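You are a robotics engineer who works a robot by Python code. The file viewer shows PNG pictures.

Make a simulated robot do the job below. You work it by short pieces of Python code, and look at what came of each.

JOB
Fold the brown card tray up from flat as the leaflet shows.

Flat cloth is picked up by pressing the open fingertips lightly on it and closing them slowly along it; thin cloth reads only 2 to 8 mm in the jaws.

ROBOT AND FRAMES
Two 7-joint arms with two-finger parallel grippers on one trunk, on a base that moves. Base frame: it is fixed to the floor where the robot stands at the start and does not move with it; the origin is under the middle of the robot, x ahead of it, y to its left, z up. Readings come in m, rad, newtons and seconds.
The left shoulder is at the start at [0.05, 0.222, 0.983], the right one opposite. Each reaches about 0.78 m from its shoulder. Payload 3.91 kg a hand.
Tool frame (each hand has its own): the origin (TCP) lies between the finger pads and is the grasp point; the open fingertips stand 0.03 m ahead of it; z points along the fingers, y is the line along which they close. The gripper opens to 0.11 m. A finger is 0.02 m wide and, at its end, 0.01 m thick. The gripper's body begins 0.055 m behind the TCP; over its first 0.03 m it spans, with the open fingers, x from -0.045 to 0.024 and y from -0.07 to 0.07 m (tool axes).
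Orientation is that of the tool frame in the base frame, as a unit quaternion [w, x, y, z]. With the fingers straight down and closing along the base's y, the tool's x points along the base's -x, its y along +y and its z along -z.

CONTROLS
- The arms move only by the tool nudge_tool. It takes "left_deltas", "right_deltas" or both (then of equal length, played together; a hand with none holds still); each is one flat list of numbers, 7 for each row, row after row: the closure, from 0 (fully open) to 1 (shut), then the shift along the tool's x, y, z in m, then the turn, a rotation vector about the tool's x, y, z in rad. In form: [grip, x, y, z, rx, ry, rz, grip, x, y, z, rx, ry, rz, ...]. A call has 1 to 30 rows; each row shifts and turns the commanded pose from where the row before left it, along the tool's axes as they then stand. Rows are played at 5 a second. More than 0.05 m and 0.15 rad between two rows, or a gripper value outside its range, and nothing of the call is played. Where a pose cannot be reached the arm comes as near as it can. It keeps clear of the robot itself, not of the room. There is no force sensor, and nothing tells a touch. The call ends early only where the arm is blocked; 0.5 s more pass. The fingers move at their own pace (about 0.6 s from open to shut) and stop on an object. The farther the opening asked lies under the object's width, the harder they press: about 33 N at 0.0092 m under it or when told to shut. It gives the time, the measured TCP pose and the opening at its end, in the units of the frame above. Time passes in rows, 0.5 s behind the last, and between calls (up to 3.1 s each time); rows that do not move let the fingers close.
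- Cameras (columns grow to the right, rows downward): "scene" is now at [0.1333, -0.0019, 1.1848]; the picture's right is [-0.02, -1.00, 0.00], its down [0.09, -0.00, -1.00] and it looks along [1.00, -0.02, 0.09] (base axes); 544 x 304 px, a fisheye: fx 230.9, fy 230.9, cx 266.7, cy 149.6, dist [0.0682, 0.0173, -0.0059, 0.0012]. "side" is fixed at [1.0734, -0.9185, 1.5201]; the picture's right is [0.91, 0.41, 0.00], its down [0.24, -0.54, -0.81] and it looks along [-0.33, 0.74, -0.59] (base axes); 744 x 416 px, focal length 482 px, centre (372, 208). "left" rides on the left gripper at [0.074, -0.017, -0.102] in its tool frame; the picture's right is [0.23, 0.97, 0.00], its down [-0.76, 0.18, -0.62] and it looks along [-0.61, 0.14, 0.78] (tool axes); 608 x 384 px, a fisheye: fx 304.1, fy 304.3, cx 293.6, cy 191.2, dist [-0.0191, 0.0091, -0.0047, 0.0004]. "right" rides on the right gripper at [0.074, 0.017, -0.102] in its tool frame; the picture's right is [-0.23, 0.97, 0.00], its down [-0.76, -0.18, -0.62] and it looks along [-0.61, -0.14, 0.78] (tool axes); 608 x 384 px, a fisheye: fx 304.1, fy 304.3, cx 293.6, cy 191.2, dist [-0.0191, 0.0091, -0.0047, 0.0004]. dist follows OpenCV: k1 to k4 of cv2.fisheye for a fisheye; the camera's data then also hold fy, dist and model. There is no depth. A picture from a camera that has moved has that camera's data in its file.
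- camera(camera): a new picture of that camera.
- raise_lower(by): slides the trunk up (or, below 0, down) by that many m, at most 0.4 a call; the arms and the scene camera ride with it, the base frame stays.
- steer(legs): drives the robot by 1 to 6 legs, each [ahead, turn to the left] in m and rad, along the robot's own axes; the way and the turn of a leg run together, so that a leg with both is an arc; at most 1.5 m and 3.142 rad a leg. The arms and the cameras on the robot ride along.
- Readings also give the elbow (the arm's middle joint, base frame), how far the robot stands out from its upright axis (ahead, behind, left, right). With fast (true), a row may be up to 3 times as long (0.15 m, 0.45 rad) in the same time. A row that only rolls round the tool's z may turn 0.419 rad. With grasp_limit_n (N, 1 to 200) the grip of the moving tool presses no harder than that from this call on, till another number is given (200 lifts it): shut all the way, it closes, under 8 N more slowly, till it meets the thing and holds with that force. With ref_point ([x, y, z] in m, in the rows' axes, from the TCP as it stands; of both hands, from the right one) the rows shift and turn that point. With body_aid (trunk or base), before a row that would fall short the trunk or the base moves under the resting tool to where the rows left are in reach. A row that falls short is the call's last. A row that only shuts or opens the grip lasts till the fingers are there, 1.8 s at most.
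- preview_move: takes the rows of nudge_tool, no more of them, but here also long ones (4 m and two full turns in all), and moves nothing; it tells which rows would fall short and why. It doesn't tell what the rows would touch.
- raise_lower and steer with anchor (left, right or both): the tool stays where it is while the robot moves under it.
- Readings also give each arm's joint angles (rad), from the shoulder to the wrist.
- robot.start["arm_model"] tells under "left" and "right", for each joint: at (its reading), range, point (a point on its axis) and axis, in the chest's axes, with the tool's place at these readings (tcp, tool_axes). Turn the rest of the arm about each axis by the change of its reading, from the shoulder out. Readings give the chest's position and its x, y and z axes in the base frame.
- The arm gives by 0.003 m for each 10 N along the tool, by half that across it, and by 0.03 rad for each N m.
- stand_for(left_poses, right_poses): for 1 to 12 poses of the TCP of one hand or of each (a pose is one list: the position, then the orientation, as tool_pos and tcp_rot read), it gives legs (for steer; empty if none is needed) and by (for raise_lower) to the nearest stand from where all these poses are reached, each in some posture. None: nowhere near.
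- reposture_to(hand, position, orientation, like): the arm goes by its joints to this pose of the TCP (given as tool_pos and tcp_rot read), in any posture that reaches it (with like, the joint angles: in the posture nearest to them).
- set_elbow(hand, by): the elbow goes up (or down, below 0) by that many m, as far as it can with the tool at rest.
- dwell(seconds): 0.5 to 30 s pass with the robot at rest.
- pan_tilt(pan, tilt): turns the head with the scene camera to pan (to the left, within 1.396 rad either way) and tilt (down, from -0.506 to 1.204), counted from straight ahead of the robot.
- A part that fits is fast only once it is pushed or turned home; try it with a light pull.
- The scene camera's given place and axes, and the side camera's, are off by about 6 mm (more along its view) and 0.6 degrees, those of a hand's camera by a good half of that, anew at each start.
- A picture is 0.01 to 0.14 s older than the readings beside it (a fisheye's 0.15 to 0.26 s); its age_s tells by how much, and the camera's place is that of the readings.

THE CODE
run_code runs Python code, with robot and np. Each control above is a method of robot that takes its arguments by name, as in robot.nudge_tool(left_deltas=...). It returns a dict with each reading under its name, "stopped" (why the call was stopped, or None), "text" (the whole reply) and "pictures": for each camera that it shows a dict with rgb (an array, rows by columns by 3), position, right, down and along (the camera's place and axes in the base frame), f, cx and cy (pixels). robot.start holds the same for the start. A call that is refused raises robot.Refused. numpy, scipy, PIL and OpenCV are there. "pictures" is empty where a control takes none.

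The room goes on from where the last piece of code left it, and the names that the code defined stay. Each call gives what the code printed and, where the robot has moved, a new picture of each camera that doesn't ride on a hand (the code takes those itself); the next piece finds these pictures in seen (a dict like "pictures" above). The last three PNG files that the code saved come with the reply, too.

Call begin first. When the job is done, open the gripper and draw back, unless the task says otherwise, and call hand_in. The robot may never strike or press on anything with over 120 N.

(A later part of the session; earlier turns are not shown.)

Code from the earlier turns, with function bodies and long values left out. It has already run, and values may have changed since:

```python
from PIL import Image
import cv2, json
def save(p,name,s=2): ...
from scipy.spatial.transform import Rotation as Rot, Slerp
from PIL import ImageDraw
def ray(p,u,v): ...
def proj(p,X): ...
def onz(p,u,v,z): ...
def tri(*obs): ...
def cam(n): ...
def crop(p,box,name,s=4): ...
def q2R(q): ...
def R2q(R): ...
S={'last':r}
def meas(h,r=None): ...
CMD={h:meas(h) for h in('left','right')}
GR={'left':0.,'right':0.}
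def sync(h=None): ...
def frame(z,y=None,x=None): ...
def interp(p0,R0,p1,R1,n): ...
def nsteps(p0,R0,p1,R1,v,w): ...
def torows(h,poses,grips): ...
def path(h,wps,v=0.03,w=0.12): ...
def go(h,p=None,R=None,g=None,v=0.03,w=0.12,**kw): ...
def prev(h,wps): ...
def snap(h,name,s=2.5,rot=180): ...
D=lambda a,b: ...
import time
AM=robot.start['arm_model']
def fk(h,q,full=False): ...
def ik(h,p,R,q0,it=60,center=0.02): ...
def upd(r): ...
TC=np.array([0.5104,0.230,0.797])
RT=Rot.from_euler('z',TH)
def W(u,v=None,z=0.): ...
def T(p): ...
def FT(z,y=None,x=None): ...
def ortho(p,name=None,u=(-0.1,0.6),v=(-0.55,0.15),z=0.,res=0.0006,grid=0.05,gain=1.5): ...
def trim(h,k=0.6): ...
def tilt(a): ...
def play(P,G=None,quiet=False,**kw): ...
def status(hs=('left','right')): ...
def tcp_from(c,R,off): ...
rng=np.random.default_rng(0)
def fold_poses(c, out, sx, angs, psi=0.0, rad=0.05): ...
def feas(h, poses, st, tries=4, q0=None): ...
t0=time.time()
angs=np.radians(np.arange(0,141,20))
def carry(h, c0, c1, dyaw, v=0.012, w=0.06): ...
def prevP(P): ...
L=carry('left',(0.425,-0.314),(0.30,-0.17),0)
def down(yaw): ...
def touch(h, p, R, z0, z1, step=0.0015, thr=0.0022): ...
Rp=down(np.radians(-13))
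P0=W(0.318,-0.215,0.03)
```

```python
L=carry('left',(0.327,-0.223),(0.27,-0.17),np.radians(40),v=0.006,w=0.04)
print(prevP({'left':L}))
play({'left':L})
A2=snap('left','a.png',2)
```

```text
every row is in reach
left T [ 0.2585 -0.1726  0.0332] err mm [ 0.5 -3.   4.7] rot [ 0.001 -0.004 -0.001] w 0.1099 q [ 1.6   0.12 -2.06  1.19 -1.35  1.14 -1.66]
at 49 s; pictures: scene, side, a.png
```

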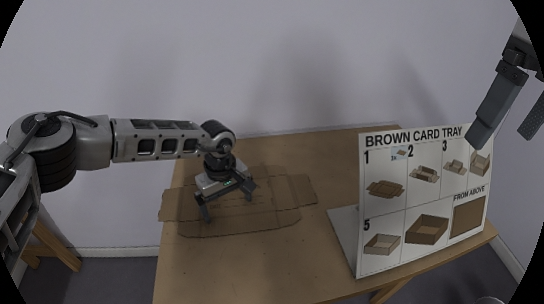

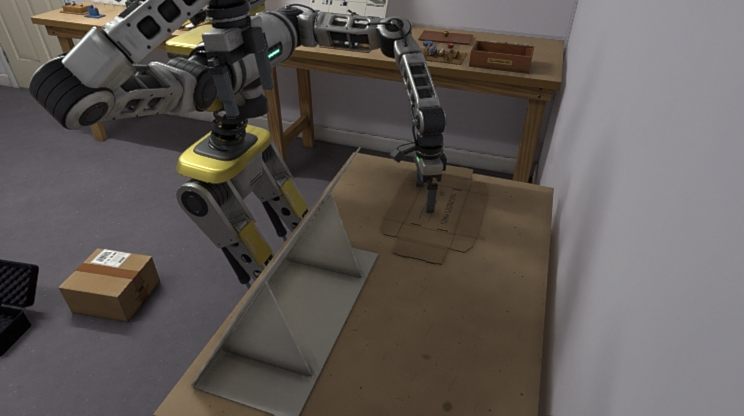

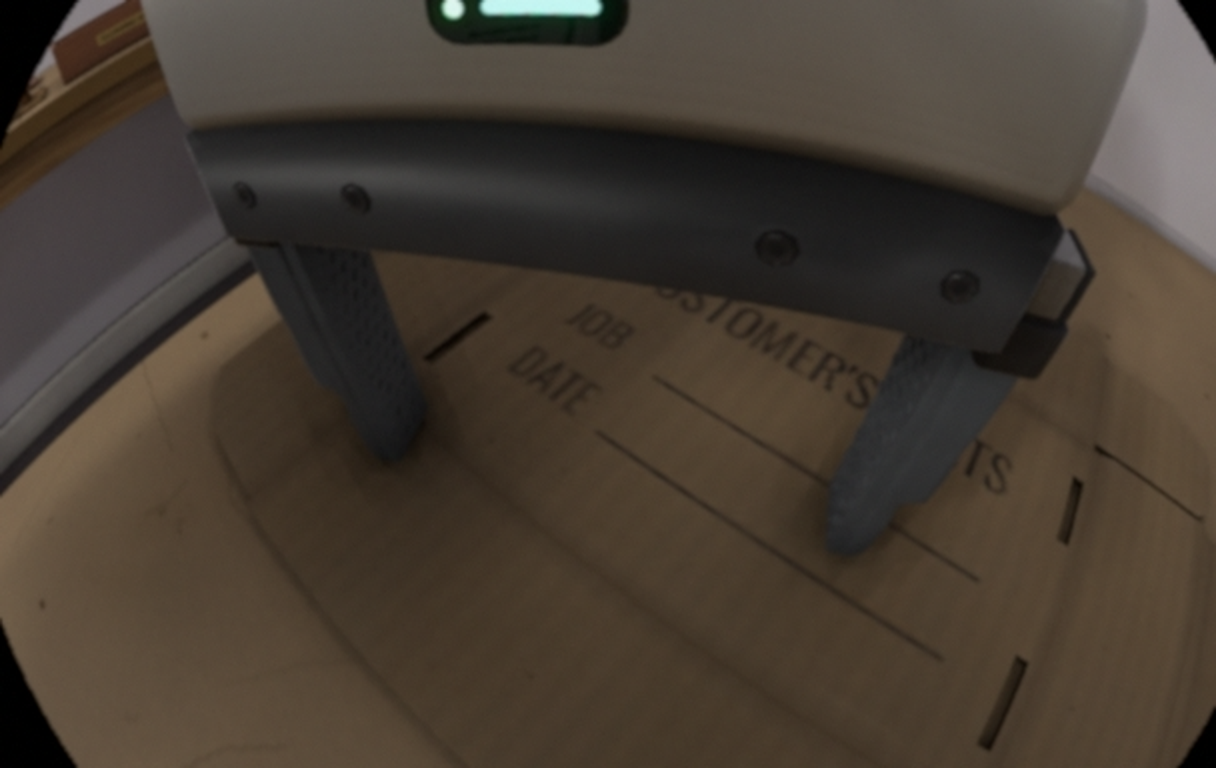

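```python
go('left',CMD['left'][0]+[0,0,0.03],v=0.01); trim('left')
go('left',W(0.24,-0.10,0.20),down(np.radians(20))); trim('left')
A3=cam('left')
ortho(A3,'a.png',u=(0.1,0.5),v=(-0.42,0.08),res=0.0005)
ortho(cam('side'),'b.png',u=(0.1,0.5),v=(-0.42,0.08),res=0.0005)
```

```text
left T [ 0.2577 -0.1699  0.0583] err mm [-0.3 -0.3 -0.2] rot [-0.002 -0.001  0.005] w 0.11 q [ 1.65  0.14 -2.03  1.23 -1.33  1.18 -1.65]
left T [ 0.2399 -0.1004  0.2009] err mm [-0.1 -0.4  0.9] rot [-0.004 -0.001  0.001] w 0.11 q [ 1.92  0.42 -1.91  1.5  -1.23  1.4  -1.8 ]
at 52 s; pictures: scene, side, a.png, b.png
```

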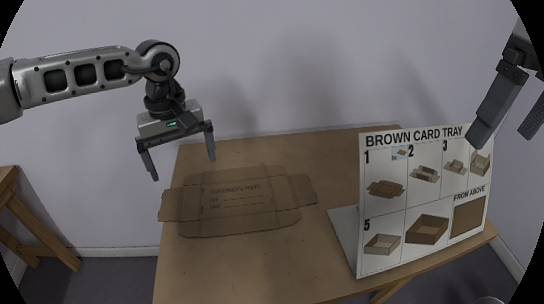

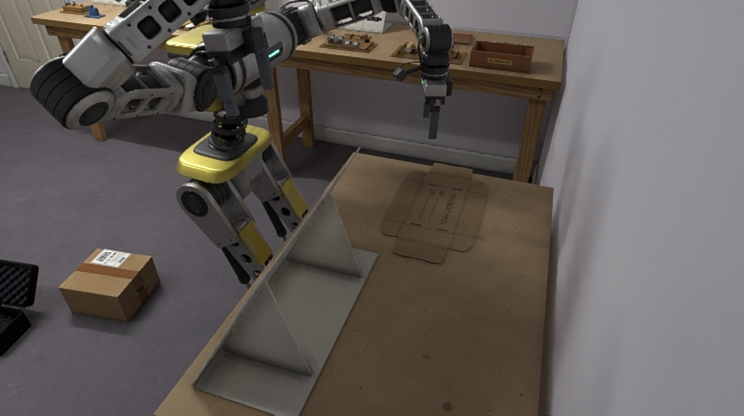

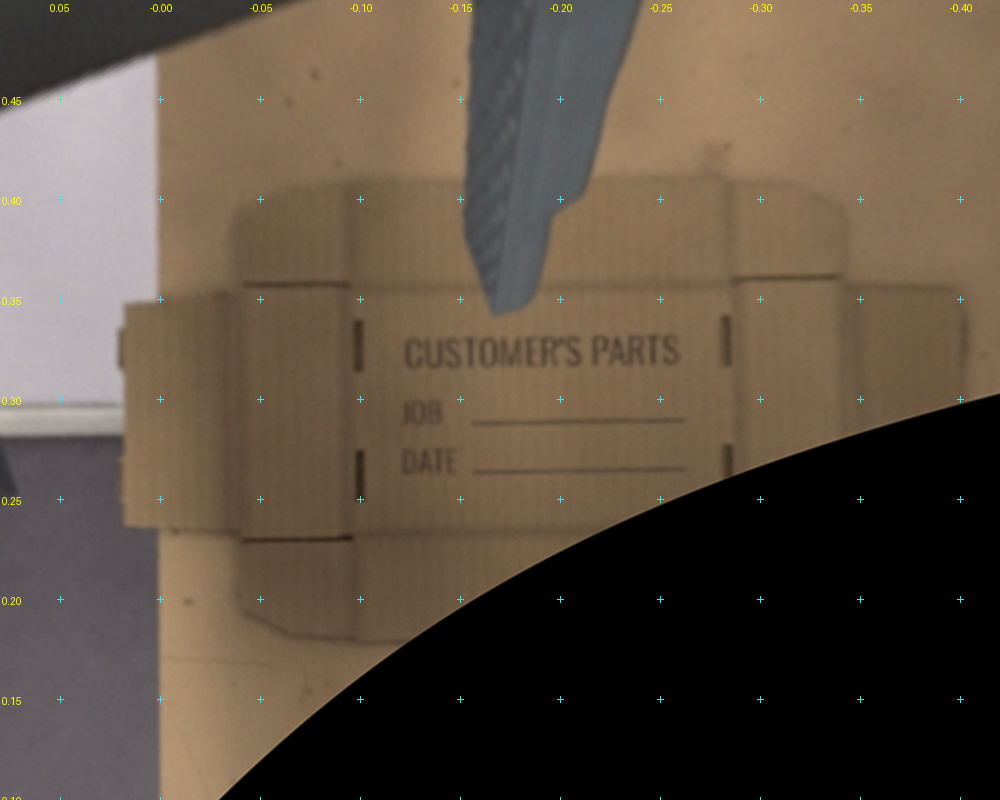

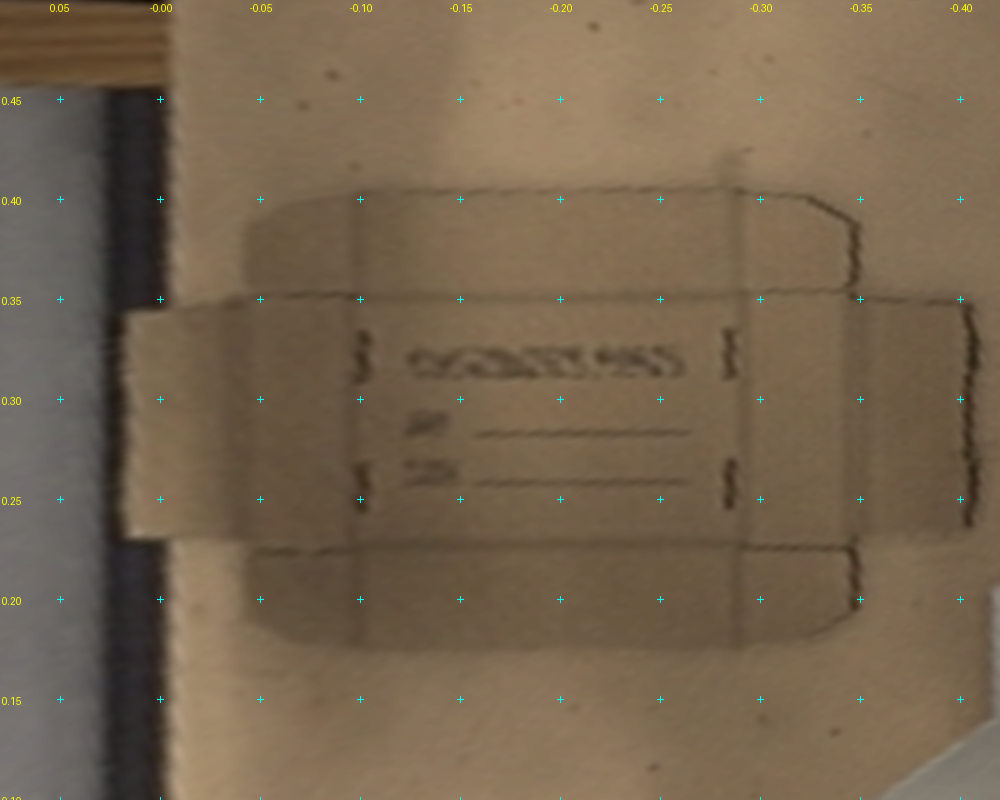

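```python
Rp=down(np.radians(90)); P0=W(0.268,-0.066,0.03)
go('left',P0+[0,0,0.03],Rp); trim('left')
go('left',P0+[0,0,0.01],Rp,v=0.01); trim('left')
zc=touch('left',P0,Rp,0.005,-0.004,thr=0.0015)
L=carry('left',(0.295,-0.191),(0.25,-0.16),np.radians(45),v=0.006,w=0.04)
print(prevP({'left':L}))
play({'left':L})
A2=snap('left','a.png',2)
```

```text
left T [ 0.2686 -0.0674  0.0585] err mm [ 0.6 -1.4 -1.5] rot [0.003 0.003 0.003] w 0.11 q [ 1.72  0.39 -2.12  1.36 -1.31  1.14 -0.7 ]
left T [ 0.2687 -0.0662  0.0394] err mm [ 0.7 -0.2 -0.6] rot [0.001 0.001 0.003] w 0.11 q [ 1.69  0.38 -2.13  1.34 -1.33  1.11 -0.7 ]
5.0 4.9 | 3.5 3.2 | 2.0 3.6 | 
every row is in reach
left T [ 0.1426 -0.088   0.0335] err mm [0.1 2.7 1.5] rot [ 0.006 -0.007 -0.006] w 0.11 q [ 1.77  0.48 -2.2   1.9  -1.58  1.02  0.58]
at 61 s; pictures: scene, side, a.png
```

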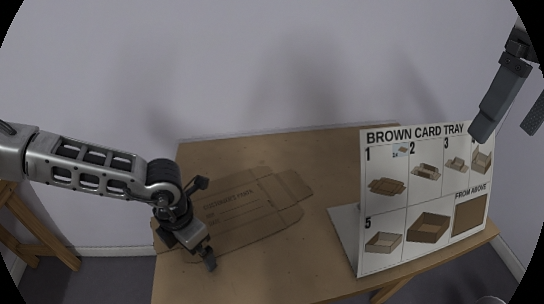

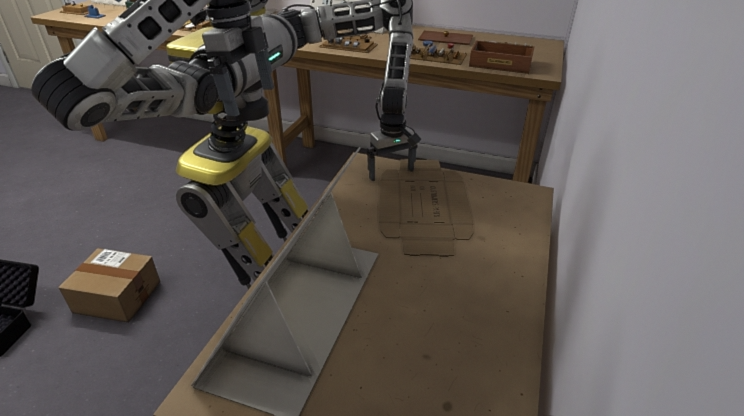

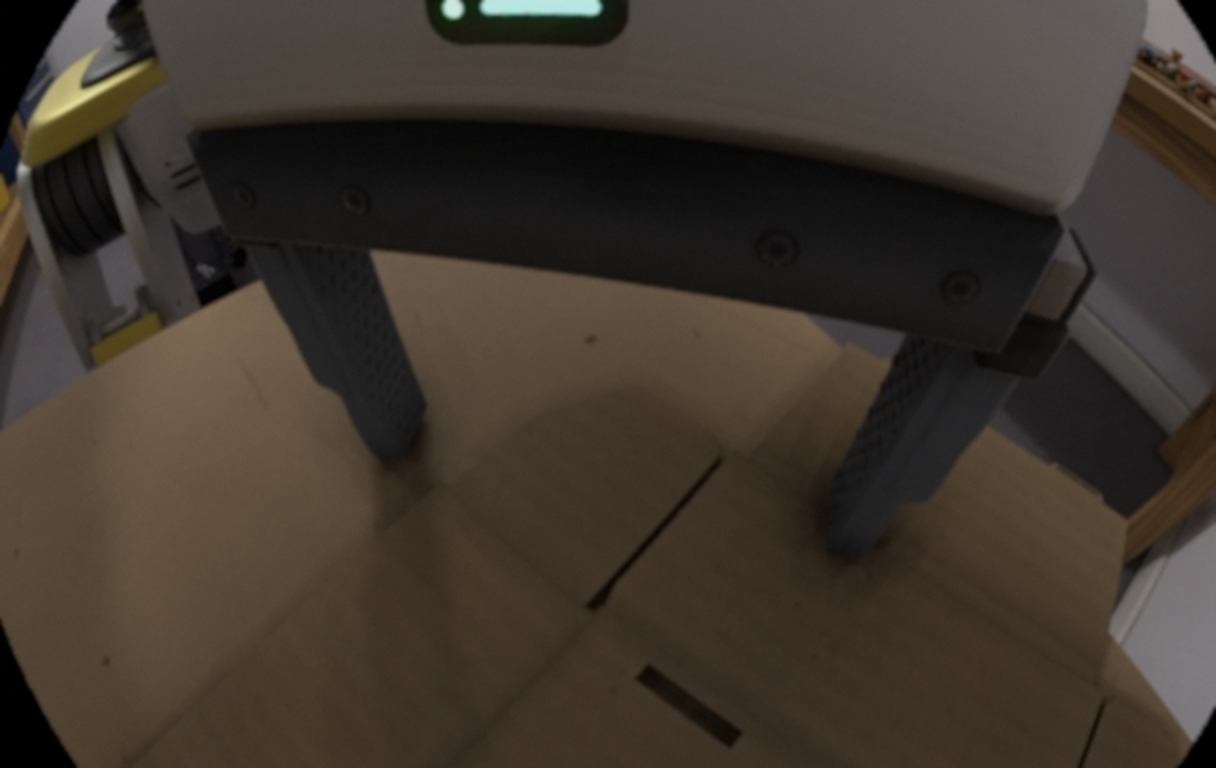

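```python
go('left',CMD['left'][0]+[0,0,0.03],v=0.01); trim('left')
go('left',W(0.20,-0.03,0.16),down(np.radians(180)),w=0.14); trim('left')
A3=cam('left')
ortho(A3,'a.png',u=(0.05,0.45),v=(-0.40,0.10),res=0.0005)
ortho(cam('side'),'b.png',u=(0.05,0.45),v=(-0.40,0.10),res=0.0005)
```

```text
left T [ 0.1413 -0.0883  0.0627] err mm [-1.3  2.4  0.7] rot [-0.002 -0.006 -0.006] w 0.11 q [ 1.83  0.51 -2.16  1.94 -1.52  1.06  0.56]
left T [ 0.201  -0.0313  0.1597] err mm [ 1.  -1.3 -0.3] rot [ 0.    -0.002  0.003] w 0.11 q [ 2.03  0.64 -2.12  1.77 -1.25  1.25  0.98]
at 64 s; pictures: scene, side, a.png, b.png
```

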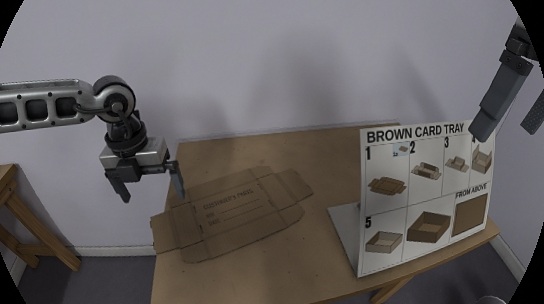

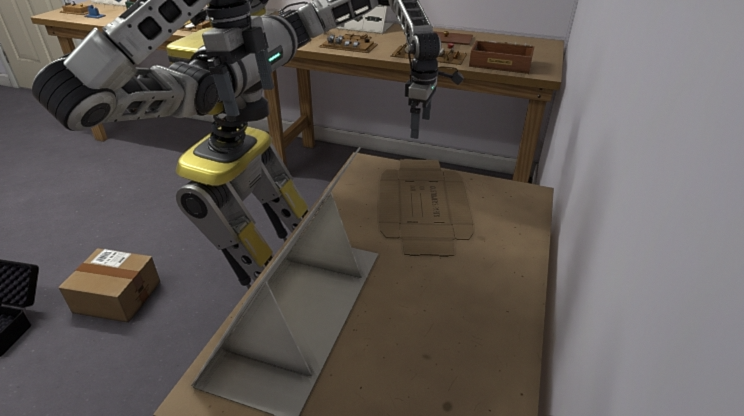

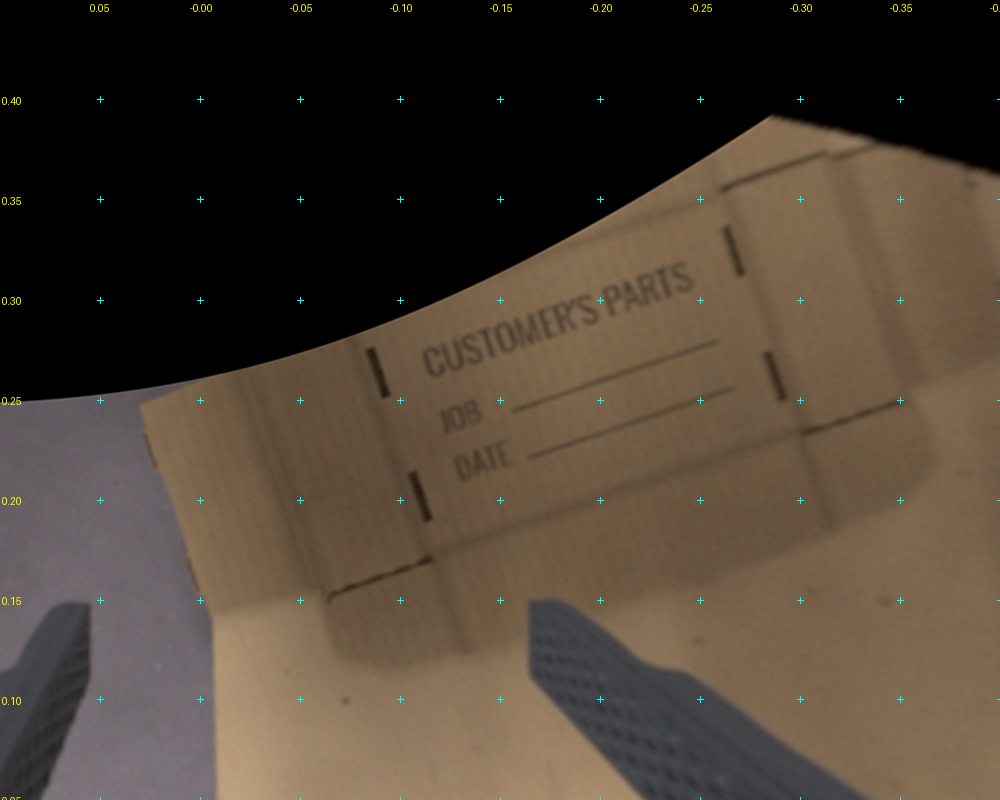

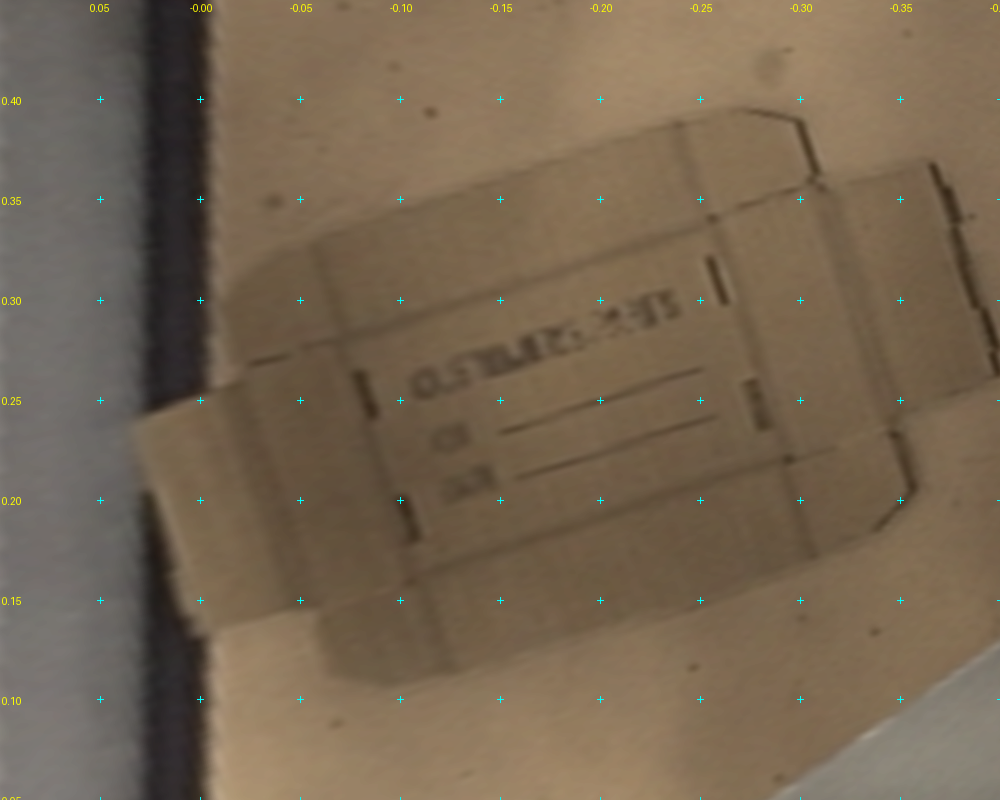

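```python
def grab(h):
    r=robot.camera(camera=h); p=r['pictures'][h]; p=dict(p); p['name']=h
    if h in('left','right'): p['tool']=meas(h,r if (h+'_tool_pos') in r else None)
    return p
def lookpose(target,yaw,pitch,dist):
    # tool pose whose camera sees target (table coords) in the clear part of the image
    R=Rot.from_euler('z',yaw)*tilt(pitch)
    d=R.apply([-np.sin(0.38),0,np.cos(0.38)])
    return W(target)-d*dist-R.apply([0.074,0,-0.102]),R
VL=[]
tg=[0.25,-0.17,0]
for yaw,pitch,dist in [(170,-0.35,0.26),(120,-0.3,0.30),(90,-0.1,0.25),(45,-0.2,0.30),(0,0.0,0.24),(0,0.35,0.28),(-45,0.2,0.26)]:
    p_,R_=lookpose(tg,np.radians(yaw),pitch,dist)
    t=prev('left',[(p_,R_)]); print(yaw,T(p_),t)
    if t.startswith('every'):
        go('left',p_,R_,w=0.14); trim('left'); robot.dwell(seconds=0.5); VL.append(grab('left'))
ims=[ortho(p,u=(0.08,0.42),v=(-0.38,0.04),res=0.001) for p in VL]
def montage(ims,name,cols=3):
    w=max(i.width for i in ims);h=max(i.height for i in ims);M=Image.new('RGB',(w*cols,h*((len(ims)+cols-1)//cols)))
    for k,i in enumerate(ims): M.paste(i,((k%cols)*w,(k//cols)*h))
    M.save(name)
montage(ims,'a.png')
```

```text
170 [ 0.2237 -0.1654  0.1387] every row is in reach
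left T [ 0.2215 -0.1664  0.1368] err mm [-2.2 -1.1 -1.9] rot [ 0.002  0.004 -0.002] w 0.11 q [ 1.99  0.28 -2.12  1.79 -1.61  0.98  1.33]
120 [ 0.2417 -0.1556  0.1797] every row is in reach
left T [ 0.242  -0.1534  0.1811] err mm [0.3 2.3 1.4] rot [-0.005  0.001 -0.003] w 0.11 q [ 1.9   0.46 -1.92  1.63 -1.3   1.06  0.04]
90 [ 0.25   -0.1756  0.1314] every row is in reach
left T [ 0.2497 -0.1762  0.1298] err mm [-0.3 -0.6 -1.6] rot [ 0.004 -0.001 -0.001] w 0.11 q [ 1.78  0.24 -1.93  1.36 -1.25  1.24 -0.54]
45 [ 0.249  -0.171   0.1805] every row is in reach
left T [ 0.2497 -0.1699  0.1808] err mm [0.7 1.1 0.3] rot [-0.001  0.003  0.003] w 0.11 q [ 1.76  0.25 -1.75  1.22 -1.16  1.48 -1.42]
0 [ 0.235  -0.17    0.1209] every row is in reach
left T [ 0.2349 -0.1686  0.1223] err mm [-0.   1.4  1.4] rot [-0.002 -0.006 -0.001] w 0.11 q [ 1.7   0.25 -1.83  1.41 -1.41  1.36 -2.01]
0 [ 0.1678 -0.17    0.1382] every row is in reach
left T [ 0.169  -0.1725  0.138 ] err mm [ 1.2 -2.5 -0.2] rot [-0.002 -0.002 -0.   ] w 0.11 q [ 1.87  0.32 -1.92  1.97 -1.77  1.25 -1.45]
-45 [ 0.2149 -0.1349  0.1322] every row is in reach
left T [ 0.2148 -0.1335  0.1341] err mm [-0.1  1.4  1.9] rot [-0.001  0.006  0.001] w 0.11 q [ 1.8   0.49 -1.89  1.75 -1.49  1.15 -2.69]
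at 77 s; pictures: scene, side, a.png
```

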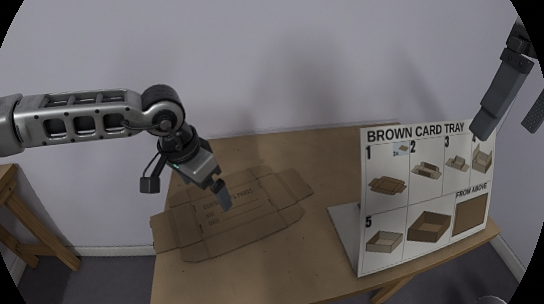

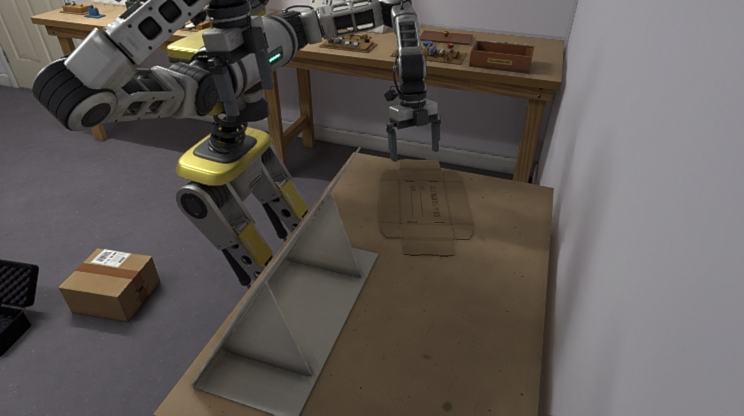

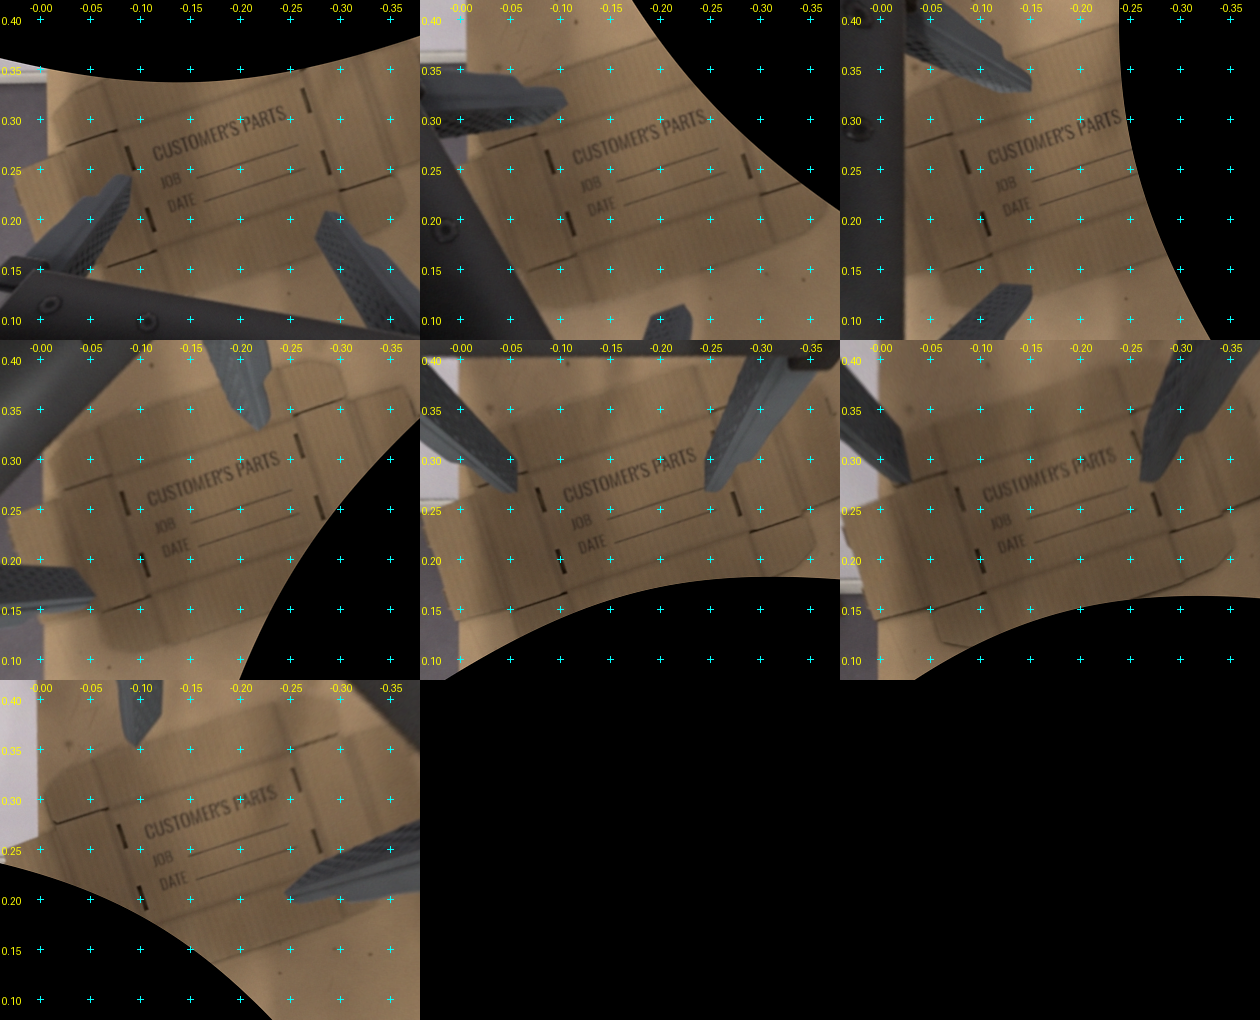

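```python
def chest():
    r=S['last']; return np.array(r['chest position']),np.array(r['chest axes']).T
LP=np.array([[0.03+0.14*s,-0.415-0.44*t,0.264*s] for s in np.linspace(0,1,15) for t in np.linspace(0,1,20)]+[[0.03+0.18*s,-0.415,0.004] for s in np.linspace(0,1,8)])
def armpts(h,q):
    c,A=chest();p,R,ax,pt=fk(h,q,True)
    P=[pt[1]+(pt[3]-pt[1])*s for s in np.linspace(0,1,6)]+[pt[3]+(pt[5]-pt[3])*s for s in np.linspace(0,1,8)]+[pt[5]+(p-0.07*R[:,2]-pt[5])*s for s in np.linspace(0,1,4)]
    return np.array([T(c+A@x) for x in P])
def predict(h,poses):
    c,A=chest();q=np.array(S['last'][h+'_joint angles']);mc=9;mt=9;me=0;mm=9
    for p,R in poses:
        q,e,mg=ik(h,A.T@(p-c),A.T@R.as_matrix(),q,it=25);me=max(me,e);mm=min(mm,mg)
        P=armpts(h,q);mc=min(mc,np.linalg.norm(P[:,None]-LP[None],axis=2).min())
        d=np.linalg.norm(np.stack([np.maximum(-P[:,0],0),np.maximum(P[:,1],0),np.maximum(P[:,2],0)],1),axis=1);mt=min(mt,d[:14].min())
    return dict(leaf=round(mc,3),table=round(mt,3),err=round(me,4),margin=round(mm,2),q=np.round(q,2))
go('left',W(0.10,0.20,0.2),down(0),w=0.14); trim('left')
go('right',W(0.04,-0.28,0.30),tilt(0.3)); trim('right')
VR=[]
tg=[0.24,-0.16,0]
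for yaw,pitch,dist in [(0,0.35,0.28),(0,0.0,0.25),(45,0.0,0.30),(90,-0.2,0.27),(-45,0.1,0.28),(-90,-0.3,0.3),(-130,-0.45,0.28)]:
    p_,R_=lookpose(tg,np.radians(yaw),pitch,dist)
    t=prev('right',[(p_,R_)]); pr=predict('right',path('right',[(p_,R_)])); print(yaw,T(p_),t[:150],pr)
    if t.startswith('every') and pr['leaf']>0.11:
        go('right',p_,R_,w=0.14); trim('right'); robot.dwell(seconds=0.5); VR.append(grab('right'))
ims=[ortho(p,u=(0.08,0.42),v=(-0.38,0.04),res=0.001) for p in VR]
montage(ims,'a.png')
```

```text
left T [0.1003 0.1996 0.1995] err mm [ 0.3 -0.4 -0.5] rot [ 0.004 -0.006 -0.005] w 0.11 q [ 2.08  1.5  -1.91  2.01 -1.48  1.71 -2.64]
right T [ 0.0384 -0.2792  0.3014] err mm [-1.6  0.8  1.4] rot [-0.002  0.001 -0.004] w 0.1098 q [ 2.54  0.55 -1.83  2.31 -1.06  1.3  -1.52]
0 [ 0.1578 -0.16    0.1382] every row is in reach {'leaf': np.float64(0.158), 'table': np.float64(0.317), 'err': np.float64(0.0001), 'margin': np.float64(0.23), 'q': array([ 1.88,  0.09, -1.91,  1.83, -1.71,  1.25, -1.38])}
right T [ 0.1585 -0.159   0.1389] err mm [0.7 1.  0.7] rot [ 0.003 -0.002  0.003] w 0.1098 q [ 2.12 -0.02 -2.14  1.83 -1.51  0.97 -1.38]
0 [ 0.2213 -0.16    0.1302] every row is in reach {'leaf': np.float64(0.134), 'table': np.float64(0.32), 'err': np.float64(0.0001), 'margin': np.float64(0.43), 'q': array([ 1.79,  0.03, -1.93,  1.29, -1.25,  1.3 , -1.96])}
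right T [ 0.222  -0.162   0.1294] err mm [ 0.8 -2.  -0.8] rot [-0.002  0.004  0.003] w 0.1098 q [ 1.86  0.   -2.04  1.3  -1.14  1.23 -2.  ]
45 [ 0.2136 -0.1864  0.1766] every row is in reach {'leaf': np.float64(0.121), 'table': np.float64(0.326), 'err': np.float64(0.0002), 'margin': np.float64(0.31), 'q': array([ 1.72,  0.17, -1.65,  1.41, -1.42,  1.54, -2.7 ])}
right T [ 0.2123 -0.1859  0.1774] err mm [-1.3  0.4  0.8] rot [-0.    -0.004 -0.001] w 0.1098 q [ 1.91  0.13 -1.92  1.41 -1.18  1.34 -2.74]
90 [ 0.24   -0.1561  0.151 ] right hand would fall short: row 2, 3 (row 2: joint 7 at its end (1 is at the shoulder); short by 0.014 m and 0.244 rad; another posture of the arm re {'leaf': np.float64(0.09), 'table': np.float64(0.319), 'err': np.float64(0.1754), 'margin': np.float64(0.0), 'q': array([ 1.7 , -0.05, -1.77,  1.1 , -1.44,  1.62, -3.  ])}
-45 [ 0.2078 -0.1278  0.1543] every row is in reach {'leaf': np.float64(0.148), 'table': np.float64(0.343), 'err': np.float64(0.0002), 'margin': np.float64(0.34), 'q': array([ 1.77, -0.06, -1.81,  1.27, -1.39,  1.45, -1.06])}
right T [ 0.2059 -0.1278  0.1529] err mm [-1.9  0.  -1.4] rot [-0.002  0.005 -0.003] w 0.1098 q [ 1.99 -0.15 -2.11  1.27 -1.04  1.22 -1.14]
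-90 [ 0.24   -0.1766  0.1797] every row is in reach {'leaf': np.float64(0.122), 'table': np.float64(0.346), 'err': np.float64(0.0001), 'margin': np.float64(0.31), 'q': array([ 1.78,  0.26, -1.79,  1.39, -1.19,  1.19, -0.51])}
right T [ 0.2405 -0.1795  0.1808] err mm [ 0.5 -2.9  1.1] rot [-0.     0.001 -0.001] w 0.1098 q [ 2.    0.18 -2.11  1.4  -0.86  0.99 -0.65]
-130 [ 0.2131 -0.1921  0.1553] every row is in reach {'leaf': np.float64(0.119), 'table': np.float64(0.326), 'err': np.float64(0.0001), 'margin': np.float64(0.5), 'q': array([ 1.88,  0.39, -1.96,  1.81, -1.6 ,  0.86,  0.59])}
right T [ 0.2129 -0.1918  0.1555] err mm [-0.2  0.2  0.2] rot [ 0.006 -0.008 -0.002] w 0.1098 q [ 2.24  0.16 -2.4   1.82 -1.19  0.43  0.48]
at 97 s; pictures: scene, side, a.png
```

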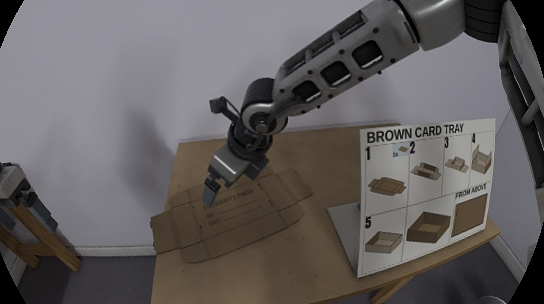

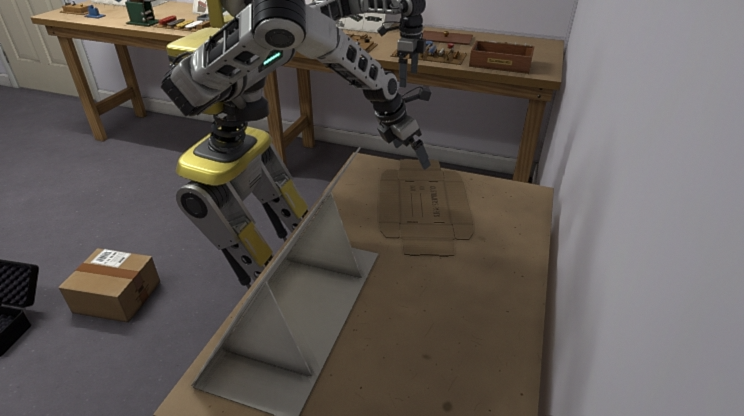

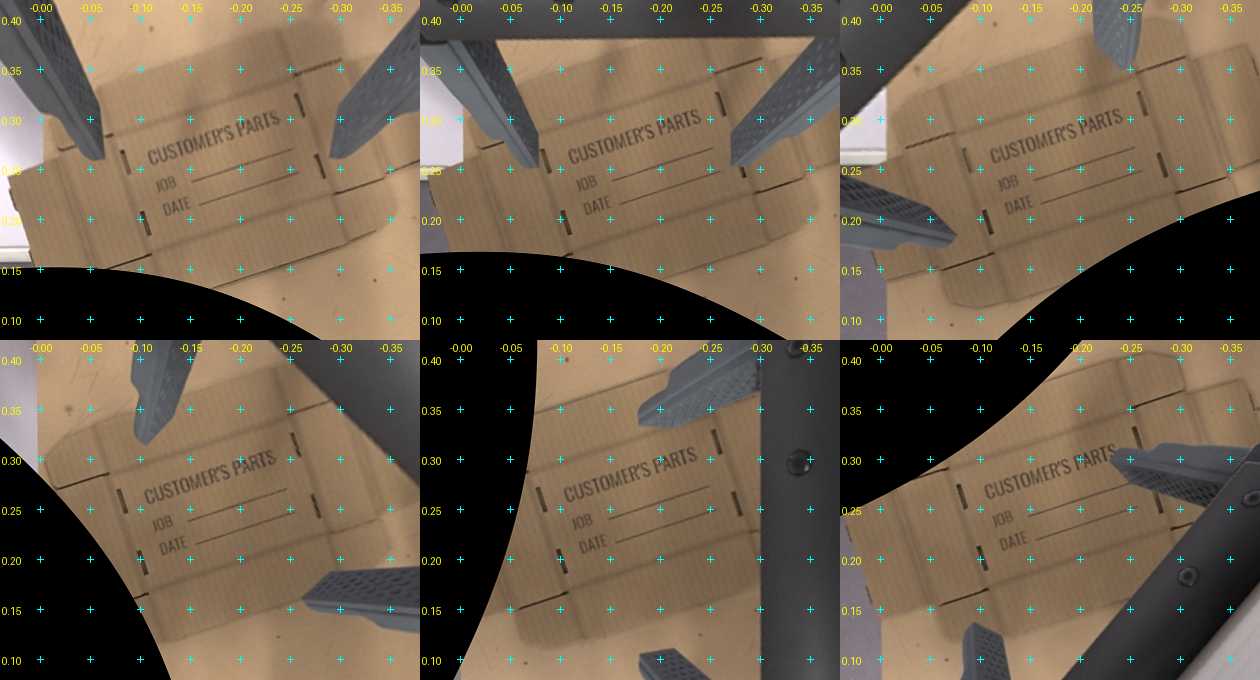

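```python
from scipy.optimize import least_squares
go('right',W(0.06,-0.27,0.25),tilt(0.2),w=0.14); trim('right')
VS=[grab('side')]; VC=[grab('scene')]
U0=(0.08,0.42);V0=(-0.40,0.06);RES=0.0005;ZC=0.002
def gray(p):
    g=np.array(ortho(p,u=U0,v=V0,res=RES,grid=0,z=ZC,gain=1).convert('L')).astype(np.float32)
    g=np.log(g+10); return cv2.GaussianBlur(g,(0,0),1.5)-cv2.GaussianBlur(g,(0,0),8)
views=VR+VL+VS+VC
GS=[gray(p) for p in views]
ref=2
feats=[(0.265,-0.122),(0.28,-0.16),(0.29,-0.195),(0.30,-0.232),(0.237,-0.125),(0.215,-0.137),(0.24,-0.152),(0.218,-0.16),(0.272,-0.25),(0.248,-0.258),(0.258,-0.086),(0.197,-0.106),(0.317,-0.26),(0.254,-0.28),(0.284,-0.068),(0.166,-0.108),(0.226,-0.298),(0.345,-0.257),(0.15,-0.06)]
obs=[]
for j,(fu,fv) in enumerate(feats):
    y=int((U0[1]-fu)/RES);x=int((V0[1]-fv)/RES);hw=32;sr=36
    tp=GS[ref][y-hw:y+hw+1,x-hw:x+hw+1]
    for i,g in enumerate(GS):
        m=cv2.matchTemplate(g[y-hw-sr:y+hw+sr+1,x-hw-sr:x+hw+sr+1],tp,cv2.TM_CCOEFF_NORMED)
        _,mx,_,(a,b)=cv2.minMaxLoc(m)
        if mx>0.72 and 0<a<2*sr and 0<b<2*sr:
            da=0.5*(m[b,a-1]-m[b,a+1])/(m[b,a-1]-2*mx+m[b,a+1]);db=0.5*(m[b-1,a]-m[b+1,a])/(m[b-1,a]-2*mx+m[b+1,a])
            X=W(U0[1]-(y+b+db-sr)*RES,V0[1]-(x+a+da-sr)*RES,ZC)
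            obs.append((i,j,proj(views[i],X)[0]))
print(len(obs),np.bincount([o[0] for o in obs]))
names=['left','right','side','scene']
def corr(p,c):
    M=np.array([p['right'],p['down'],p['along']],float).T
    M2=M@Rot.from_rotvec(c[:3]).as_matrix();q=dict(p)
    q['position']=np.array(p['position'])+M@c[3:6];q['right'],q['down'],q['along']=M2.T;return q
nv=len(views)
def resid(x):
    C=x[:24].reshape(4,6);z=x[24];F=x[25:25+2*len(feats)].reshape(-1,2);N=x[25+2*len(feats):].reshape(nv,6)
    cv=[corr(p,C[names.index(p['name'])]+N[i]) for i,p in enumerate(views)]
    X=TC+RT.apply(np.c_[F,np.full(len(F),z)])
    PR=[proj(c,X) for c in cv]
    e=np.concatenate([(PR[i][j]-uv)/0.4 for i,j,uv in obs]);e=np.sign(e)*np.sqrt(2*(np.sqrt(1+e**2)-1))
    sg=np.array([[.006]*3+[.003]*3]*2+[[.01]*3+[.006]*3]*2)
    return np.r_[e,(C/sg).ravel(),(z-0.0025)/0.001,(N/np.array([.0025]*3+[.0008]*3)).ravel()]
x0=np.r_[np.zeros(24),ZC,np.ravel(feats),np.zeros(nv*6)]
sol=least_squares(resid,x0,x_scale=0.001,max_nfev=30)
CAL={n:sol.x[6*i:6*i+6] for i,n in enumerate(names)}
print(CAL,sol.x[24],np.sqrt(np.mean(sol.fun[:2*len(obs)]**2)))
print(np.round(sol.x[25+2*len(feats):].reshape(nv,6)*1000,1))
def G(h): return corr(grab(h),CAL[h])
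ims=[ortho(corr(p,CAL[p['name']]),u=(0.08,0.42),v=(-0.38,0.04),res=0.001,z=0.002) for p in [VL[0],VL[2],VL[5],VR[0],VR[5],VS[0]]]
montage(ims,'a.png')
ortho(corr(VR[0],CAL['right']),'b.png',u=(0.12,0.42),v=(-0.40,0.06),res=0.00035,z=0.002,grid=0.02)
```

```text
right T [ 0.0609 -0.2703  0.2507] err mm [ 0.9 -0.3  0.7] rot [ 0.002 -0.    -0.   ] w 0.1098 q [ 2.36  0.49 -1.9   2.26 -1.18  1.23 -1.52]
228 [16 15 19 16 15 17 17 15 14 17 15 17 15  8 12]
{'left': array([-0.0097, -0.0053, -0.0002, -0.003 , -0.0016, -0.0002]), 'right': array([-0.0053, -0.0025,  0.0012,  0.0014,  0.002 ,  0.0004]), 'side': array([-0.    ,  0.0039, -0.0029,  0.003 ,  0.0012, -0.0011]), 'scene': array([-0.002 ,  0.0004,  0.0051,  0.0019,  0.0018,  0.0007])} 0.0021903034721972637 1.0490390076003397
[[-0.2  0.6  0.2 -0.2 -0.1  0.8]
 [ 0.8 -0.  -0.   0.1 -0.3 -0.3]
 [ 0.7 -0.3 -1.   0.2 -0.2 -0.1]
 [-2.3 -0.5 -0.5 -0.5  0.7 -0. ]
 [ 0.3  0.2  1.8  0.3  0.  -0.1]
 [-0.2 -0.5 -0.2  0.2  0.  -0.3]
 [ 1.  -0.6 -1.  -0.3  0.1 -0.9]
 [-0.6 -1.3 -1.1 -0.6  0.2  0.4]
 [-0.4  1.   3.3  0.9 -0.8  1.1]
 [-1.1  0.7  1.1  0.1  0.7 -0.7]
 [-0.4 -0.6 -0.4 -0.1 -0.1 -0.4]
 [ 0.2 -0.2 -2.6 -0.3 -0.3  0.7]
 [-0.4  0.1  0.7  0.1 -0.  -0.4]
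 [-0.   0.2 -0.2  0.1  0.  -0. ]
 [-0.1  0.   0.3  0.   0.   0. ]]
at 101 s; pictures: scene, side, a.png, b.png
```

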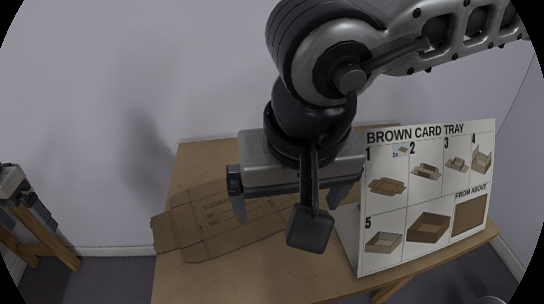

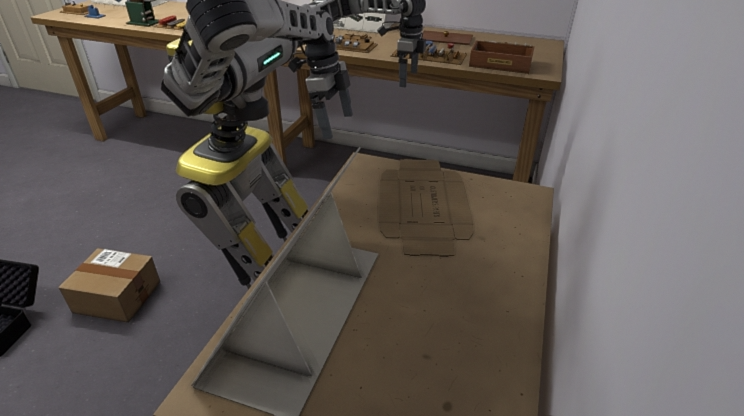

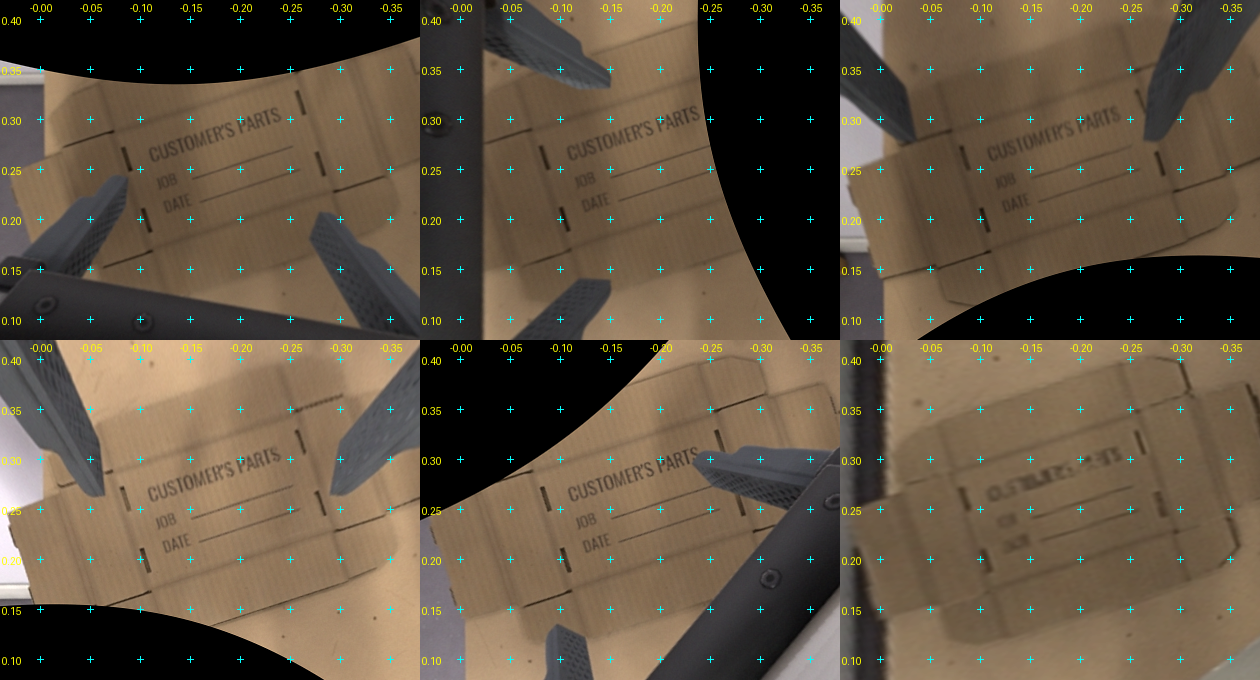

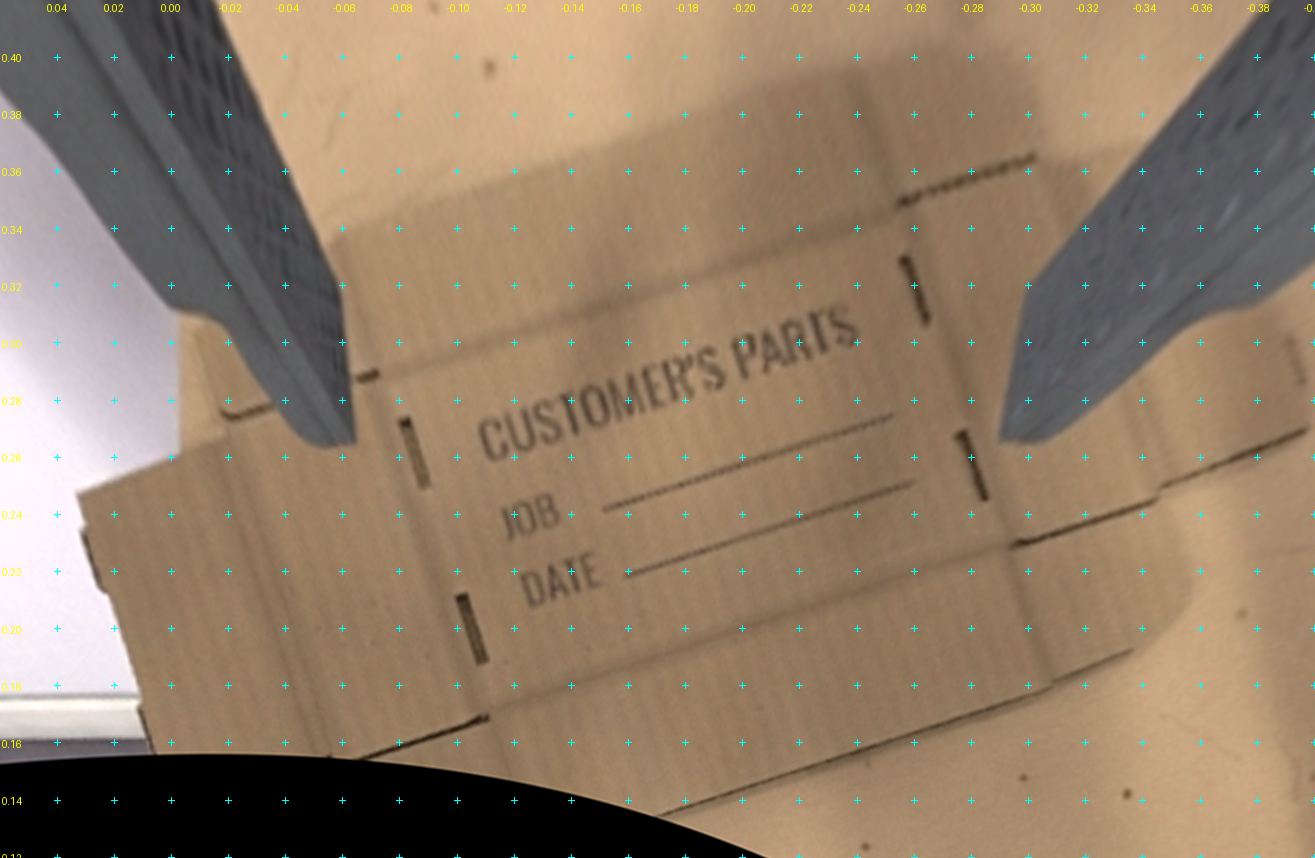

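```python
# blank frame: b (across, like u), a (along, like v); pose=(u,v,yaw)
def B2T(pose,P):
    P=np.atleast_2d(np.array(P,float));return Rot.from_euler('z',pose[2]).apply(P)+[pose[0],pose[1],0]
def orthoB(p,pose,b=(-0.13,0.13),a=(-0.225,0.225),res=0.0003,z=0.002):
    bs=np.arange(b[1],b[0],-res);as_=np.arange(a[1],a[0],-res);Bm,Am=np.meshgrid(bs,as_,indexing='ij')
    X=TC+RT.apply(B2T(pose,np.stack([Bm.ravel(),Am.ravel(),np.full(Bm.size,z)],1)))
    uv=proj(p,X).astype(np.float32)
    return cv2.remap(p['rgb'],uv[:,0].reshape(Bm.shape),uv[:,1].reshape(Bm.shape),cv2.INTER_CUBIC)
pose=np.array([0.2593,-0.1828,np.radians(18.1)])
Nn=sol.x[25+2*len(feats):].reshape(nv,6)
CV=[corr(p,CAL[p['name']]+Nn[i]) for i,p in enumerate(views)]
st=[]
for p in CV[:13]:
    im=orthoB(p,pose).astype(float);m=(im[...,0]>im[...,2]*1.25)&(im[...,0]>20)
    g=im.mean(2);g=g/np.median(g[m]);ok=cv2.morphologyEx(m.astype(np.uint8),cv2.MORPH_CLOSE,np.ones((21,21)))>0
    g[~ok]=np.nan;st.append(g)
import warnings;warnings.simplefilter('ignore')
TPL=np.nan_to_num(np.nanmean(st,0),nan=0.5)
I=Image.fromarray(np.clip((TPL-0.45)*300,0,255).astype(np.uint8)).convert('RGB');d=ImageDraw.Draw(I)
for a in np.arange(-0.22,0.221,0.02):
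    x=(0.225-a)/0.0003;d.text((x-10,2),'%.2f'%a,fill=(255,0,0))
    for b in np.arange(-0.12,0.121,0.02):
        y=(0.13-b)/0.0003;d.line([x-2,y,x+2,y],fill=(255,0,0));d.line([x,y-2,x,y+2],fill=(255,0,0))
for b in np.arange(-0.12,0.121,0.02): d.text((2,(0.13-b)/0.0003-5),'%.2f'%b,fill=(255,0,0))
I.save('a.png')
go('left',W(0.03,-0.03,0.16),down(np.radians(20))); trim('left'); E1=G('left')
ortho(E1,'b.png',u=(-0.05,0.30),v=(-0.25,0.08),res=0.0004,grid=0.02)
```

```text
left T [ 0.0298 -0.0313  0.1597] err mm [-0.2 -1.3 -0.3] rot [ 0.001  0.004 -0.001] w 0.11 q [ 2.    0.91 -1.94  2.46 -1.43  1.35 -1.31]
at 104 s; pictures: scene, side, a.png, b.png
```

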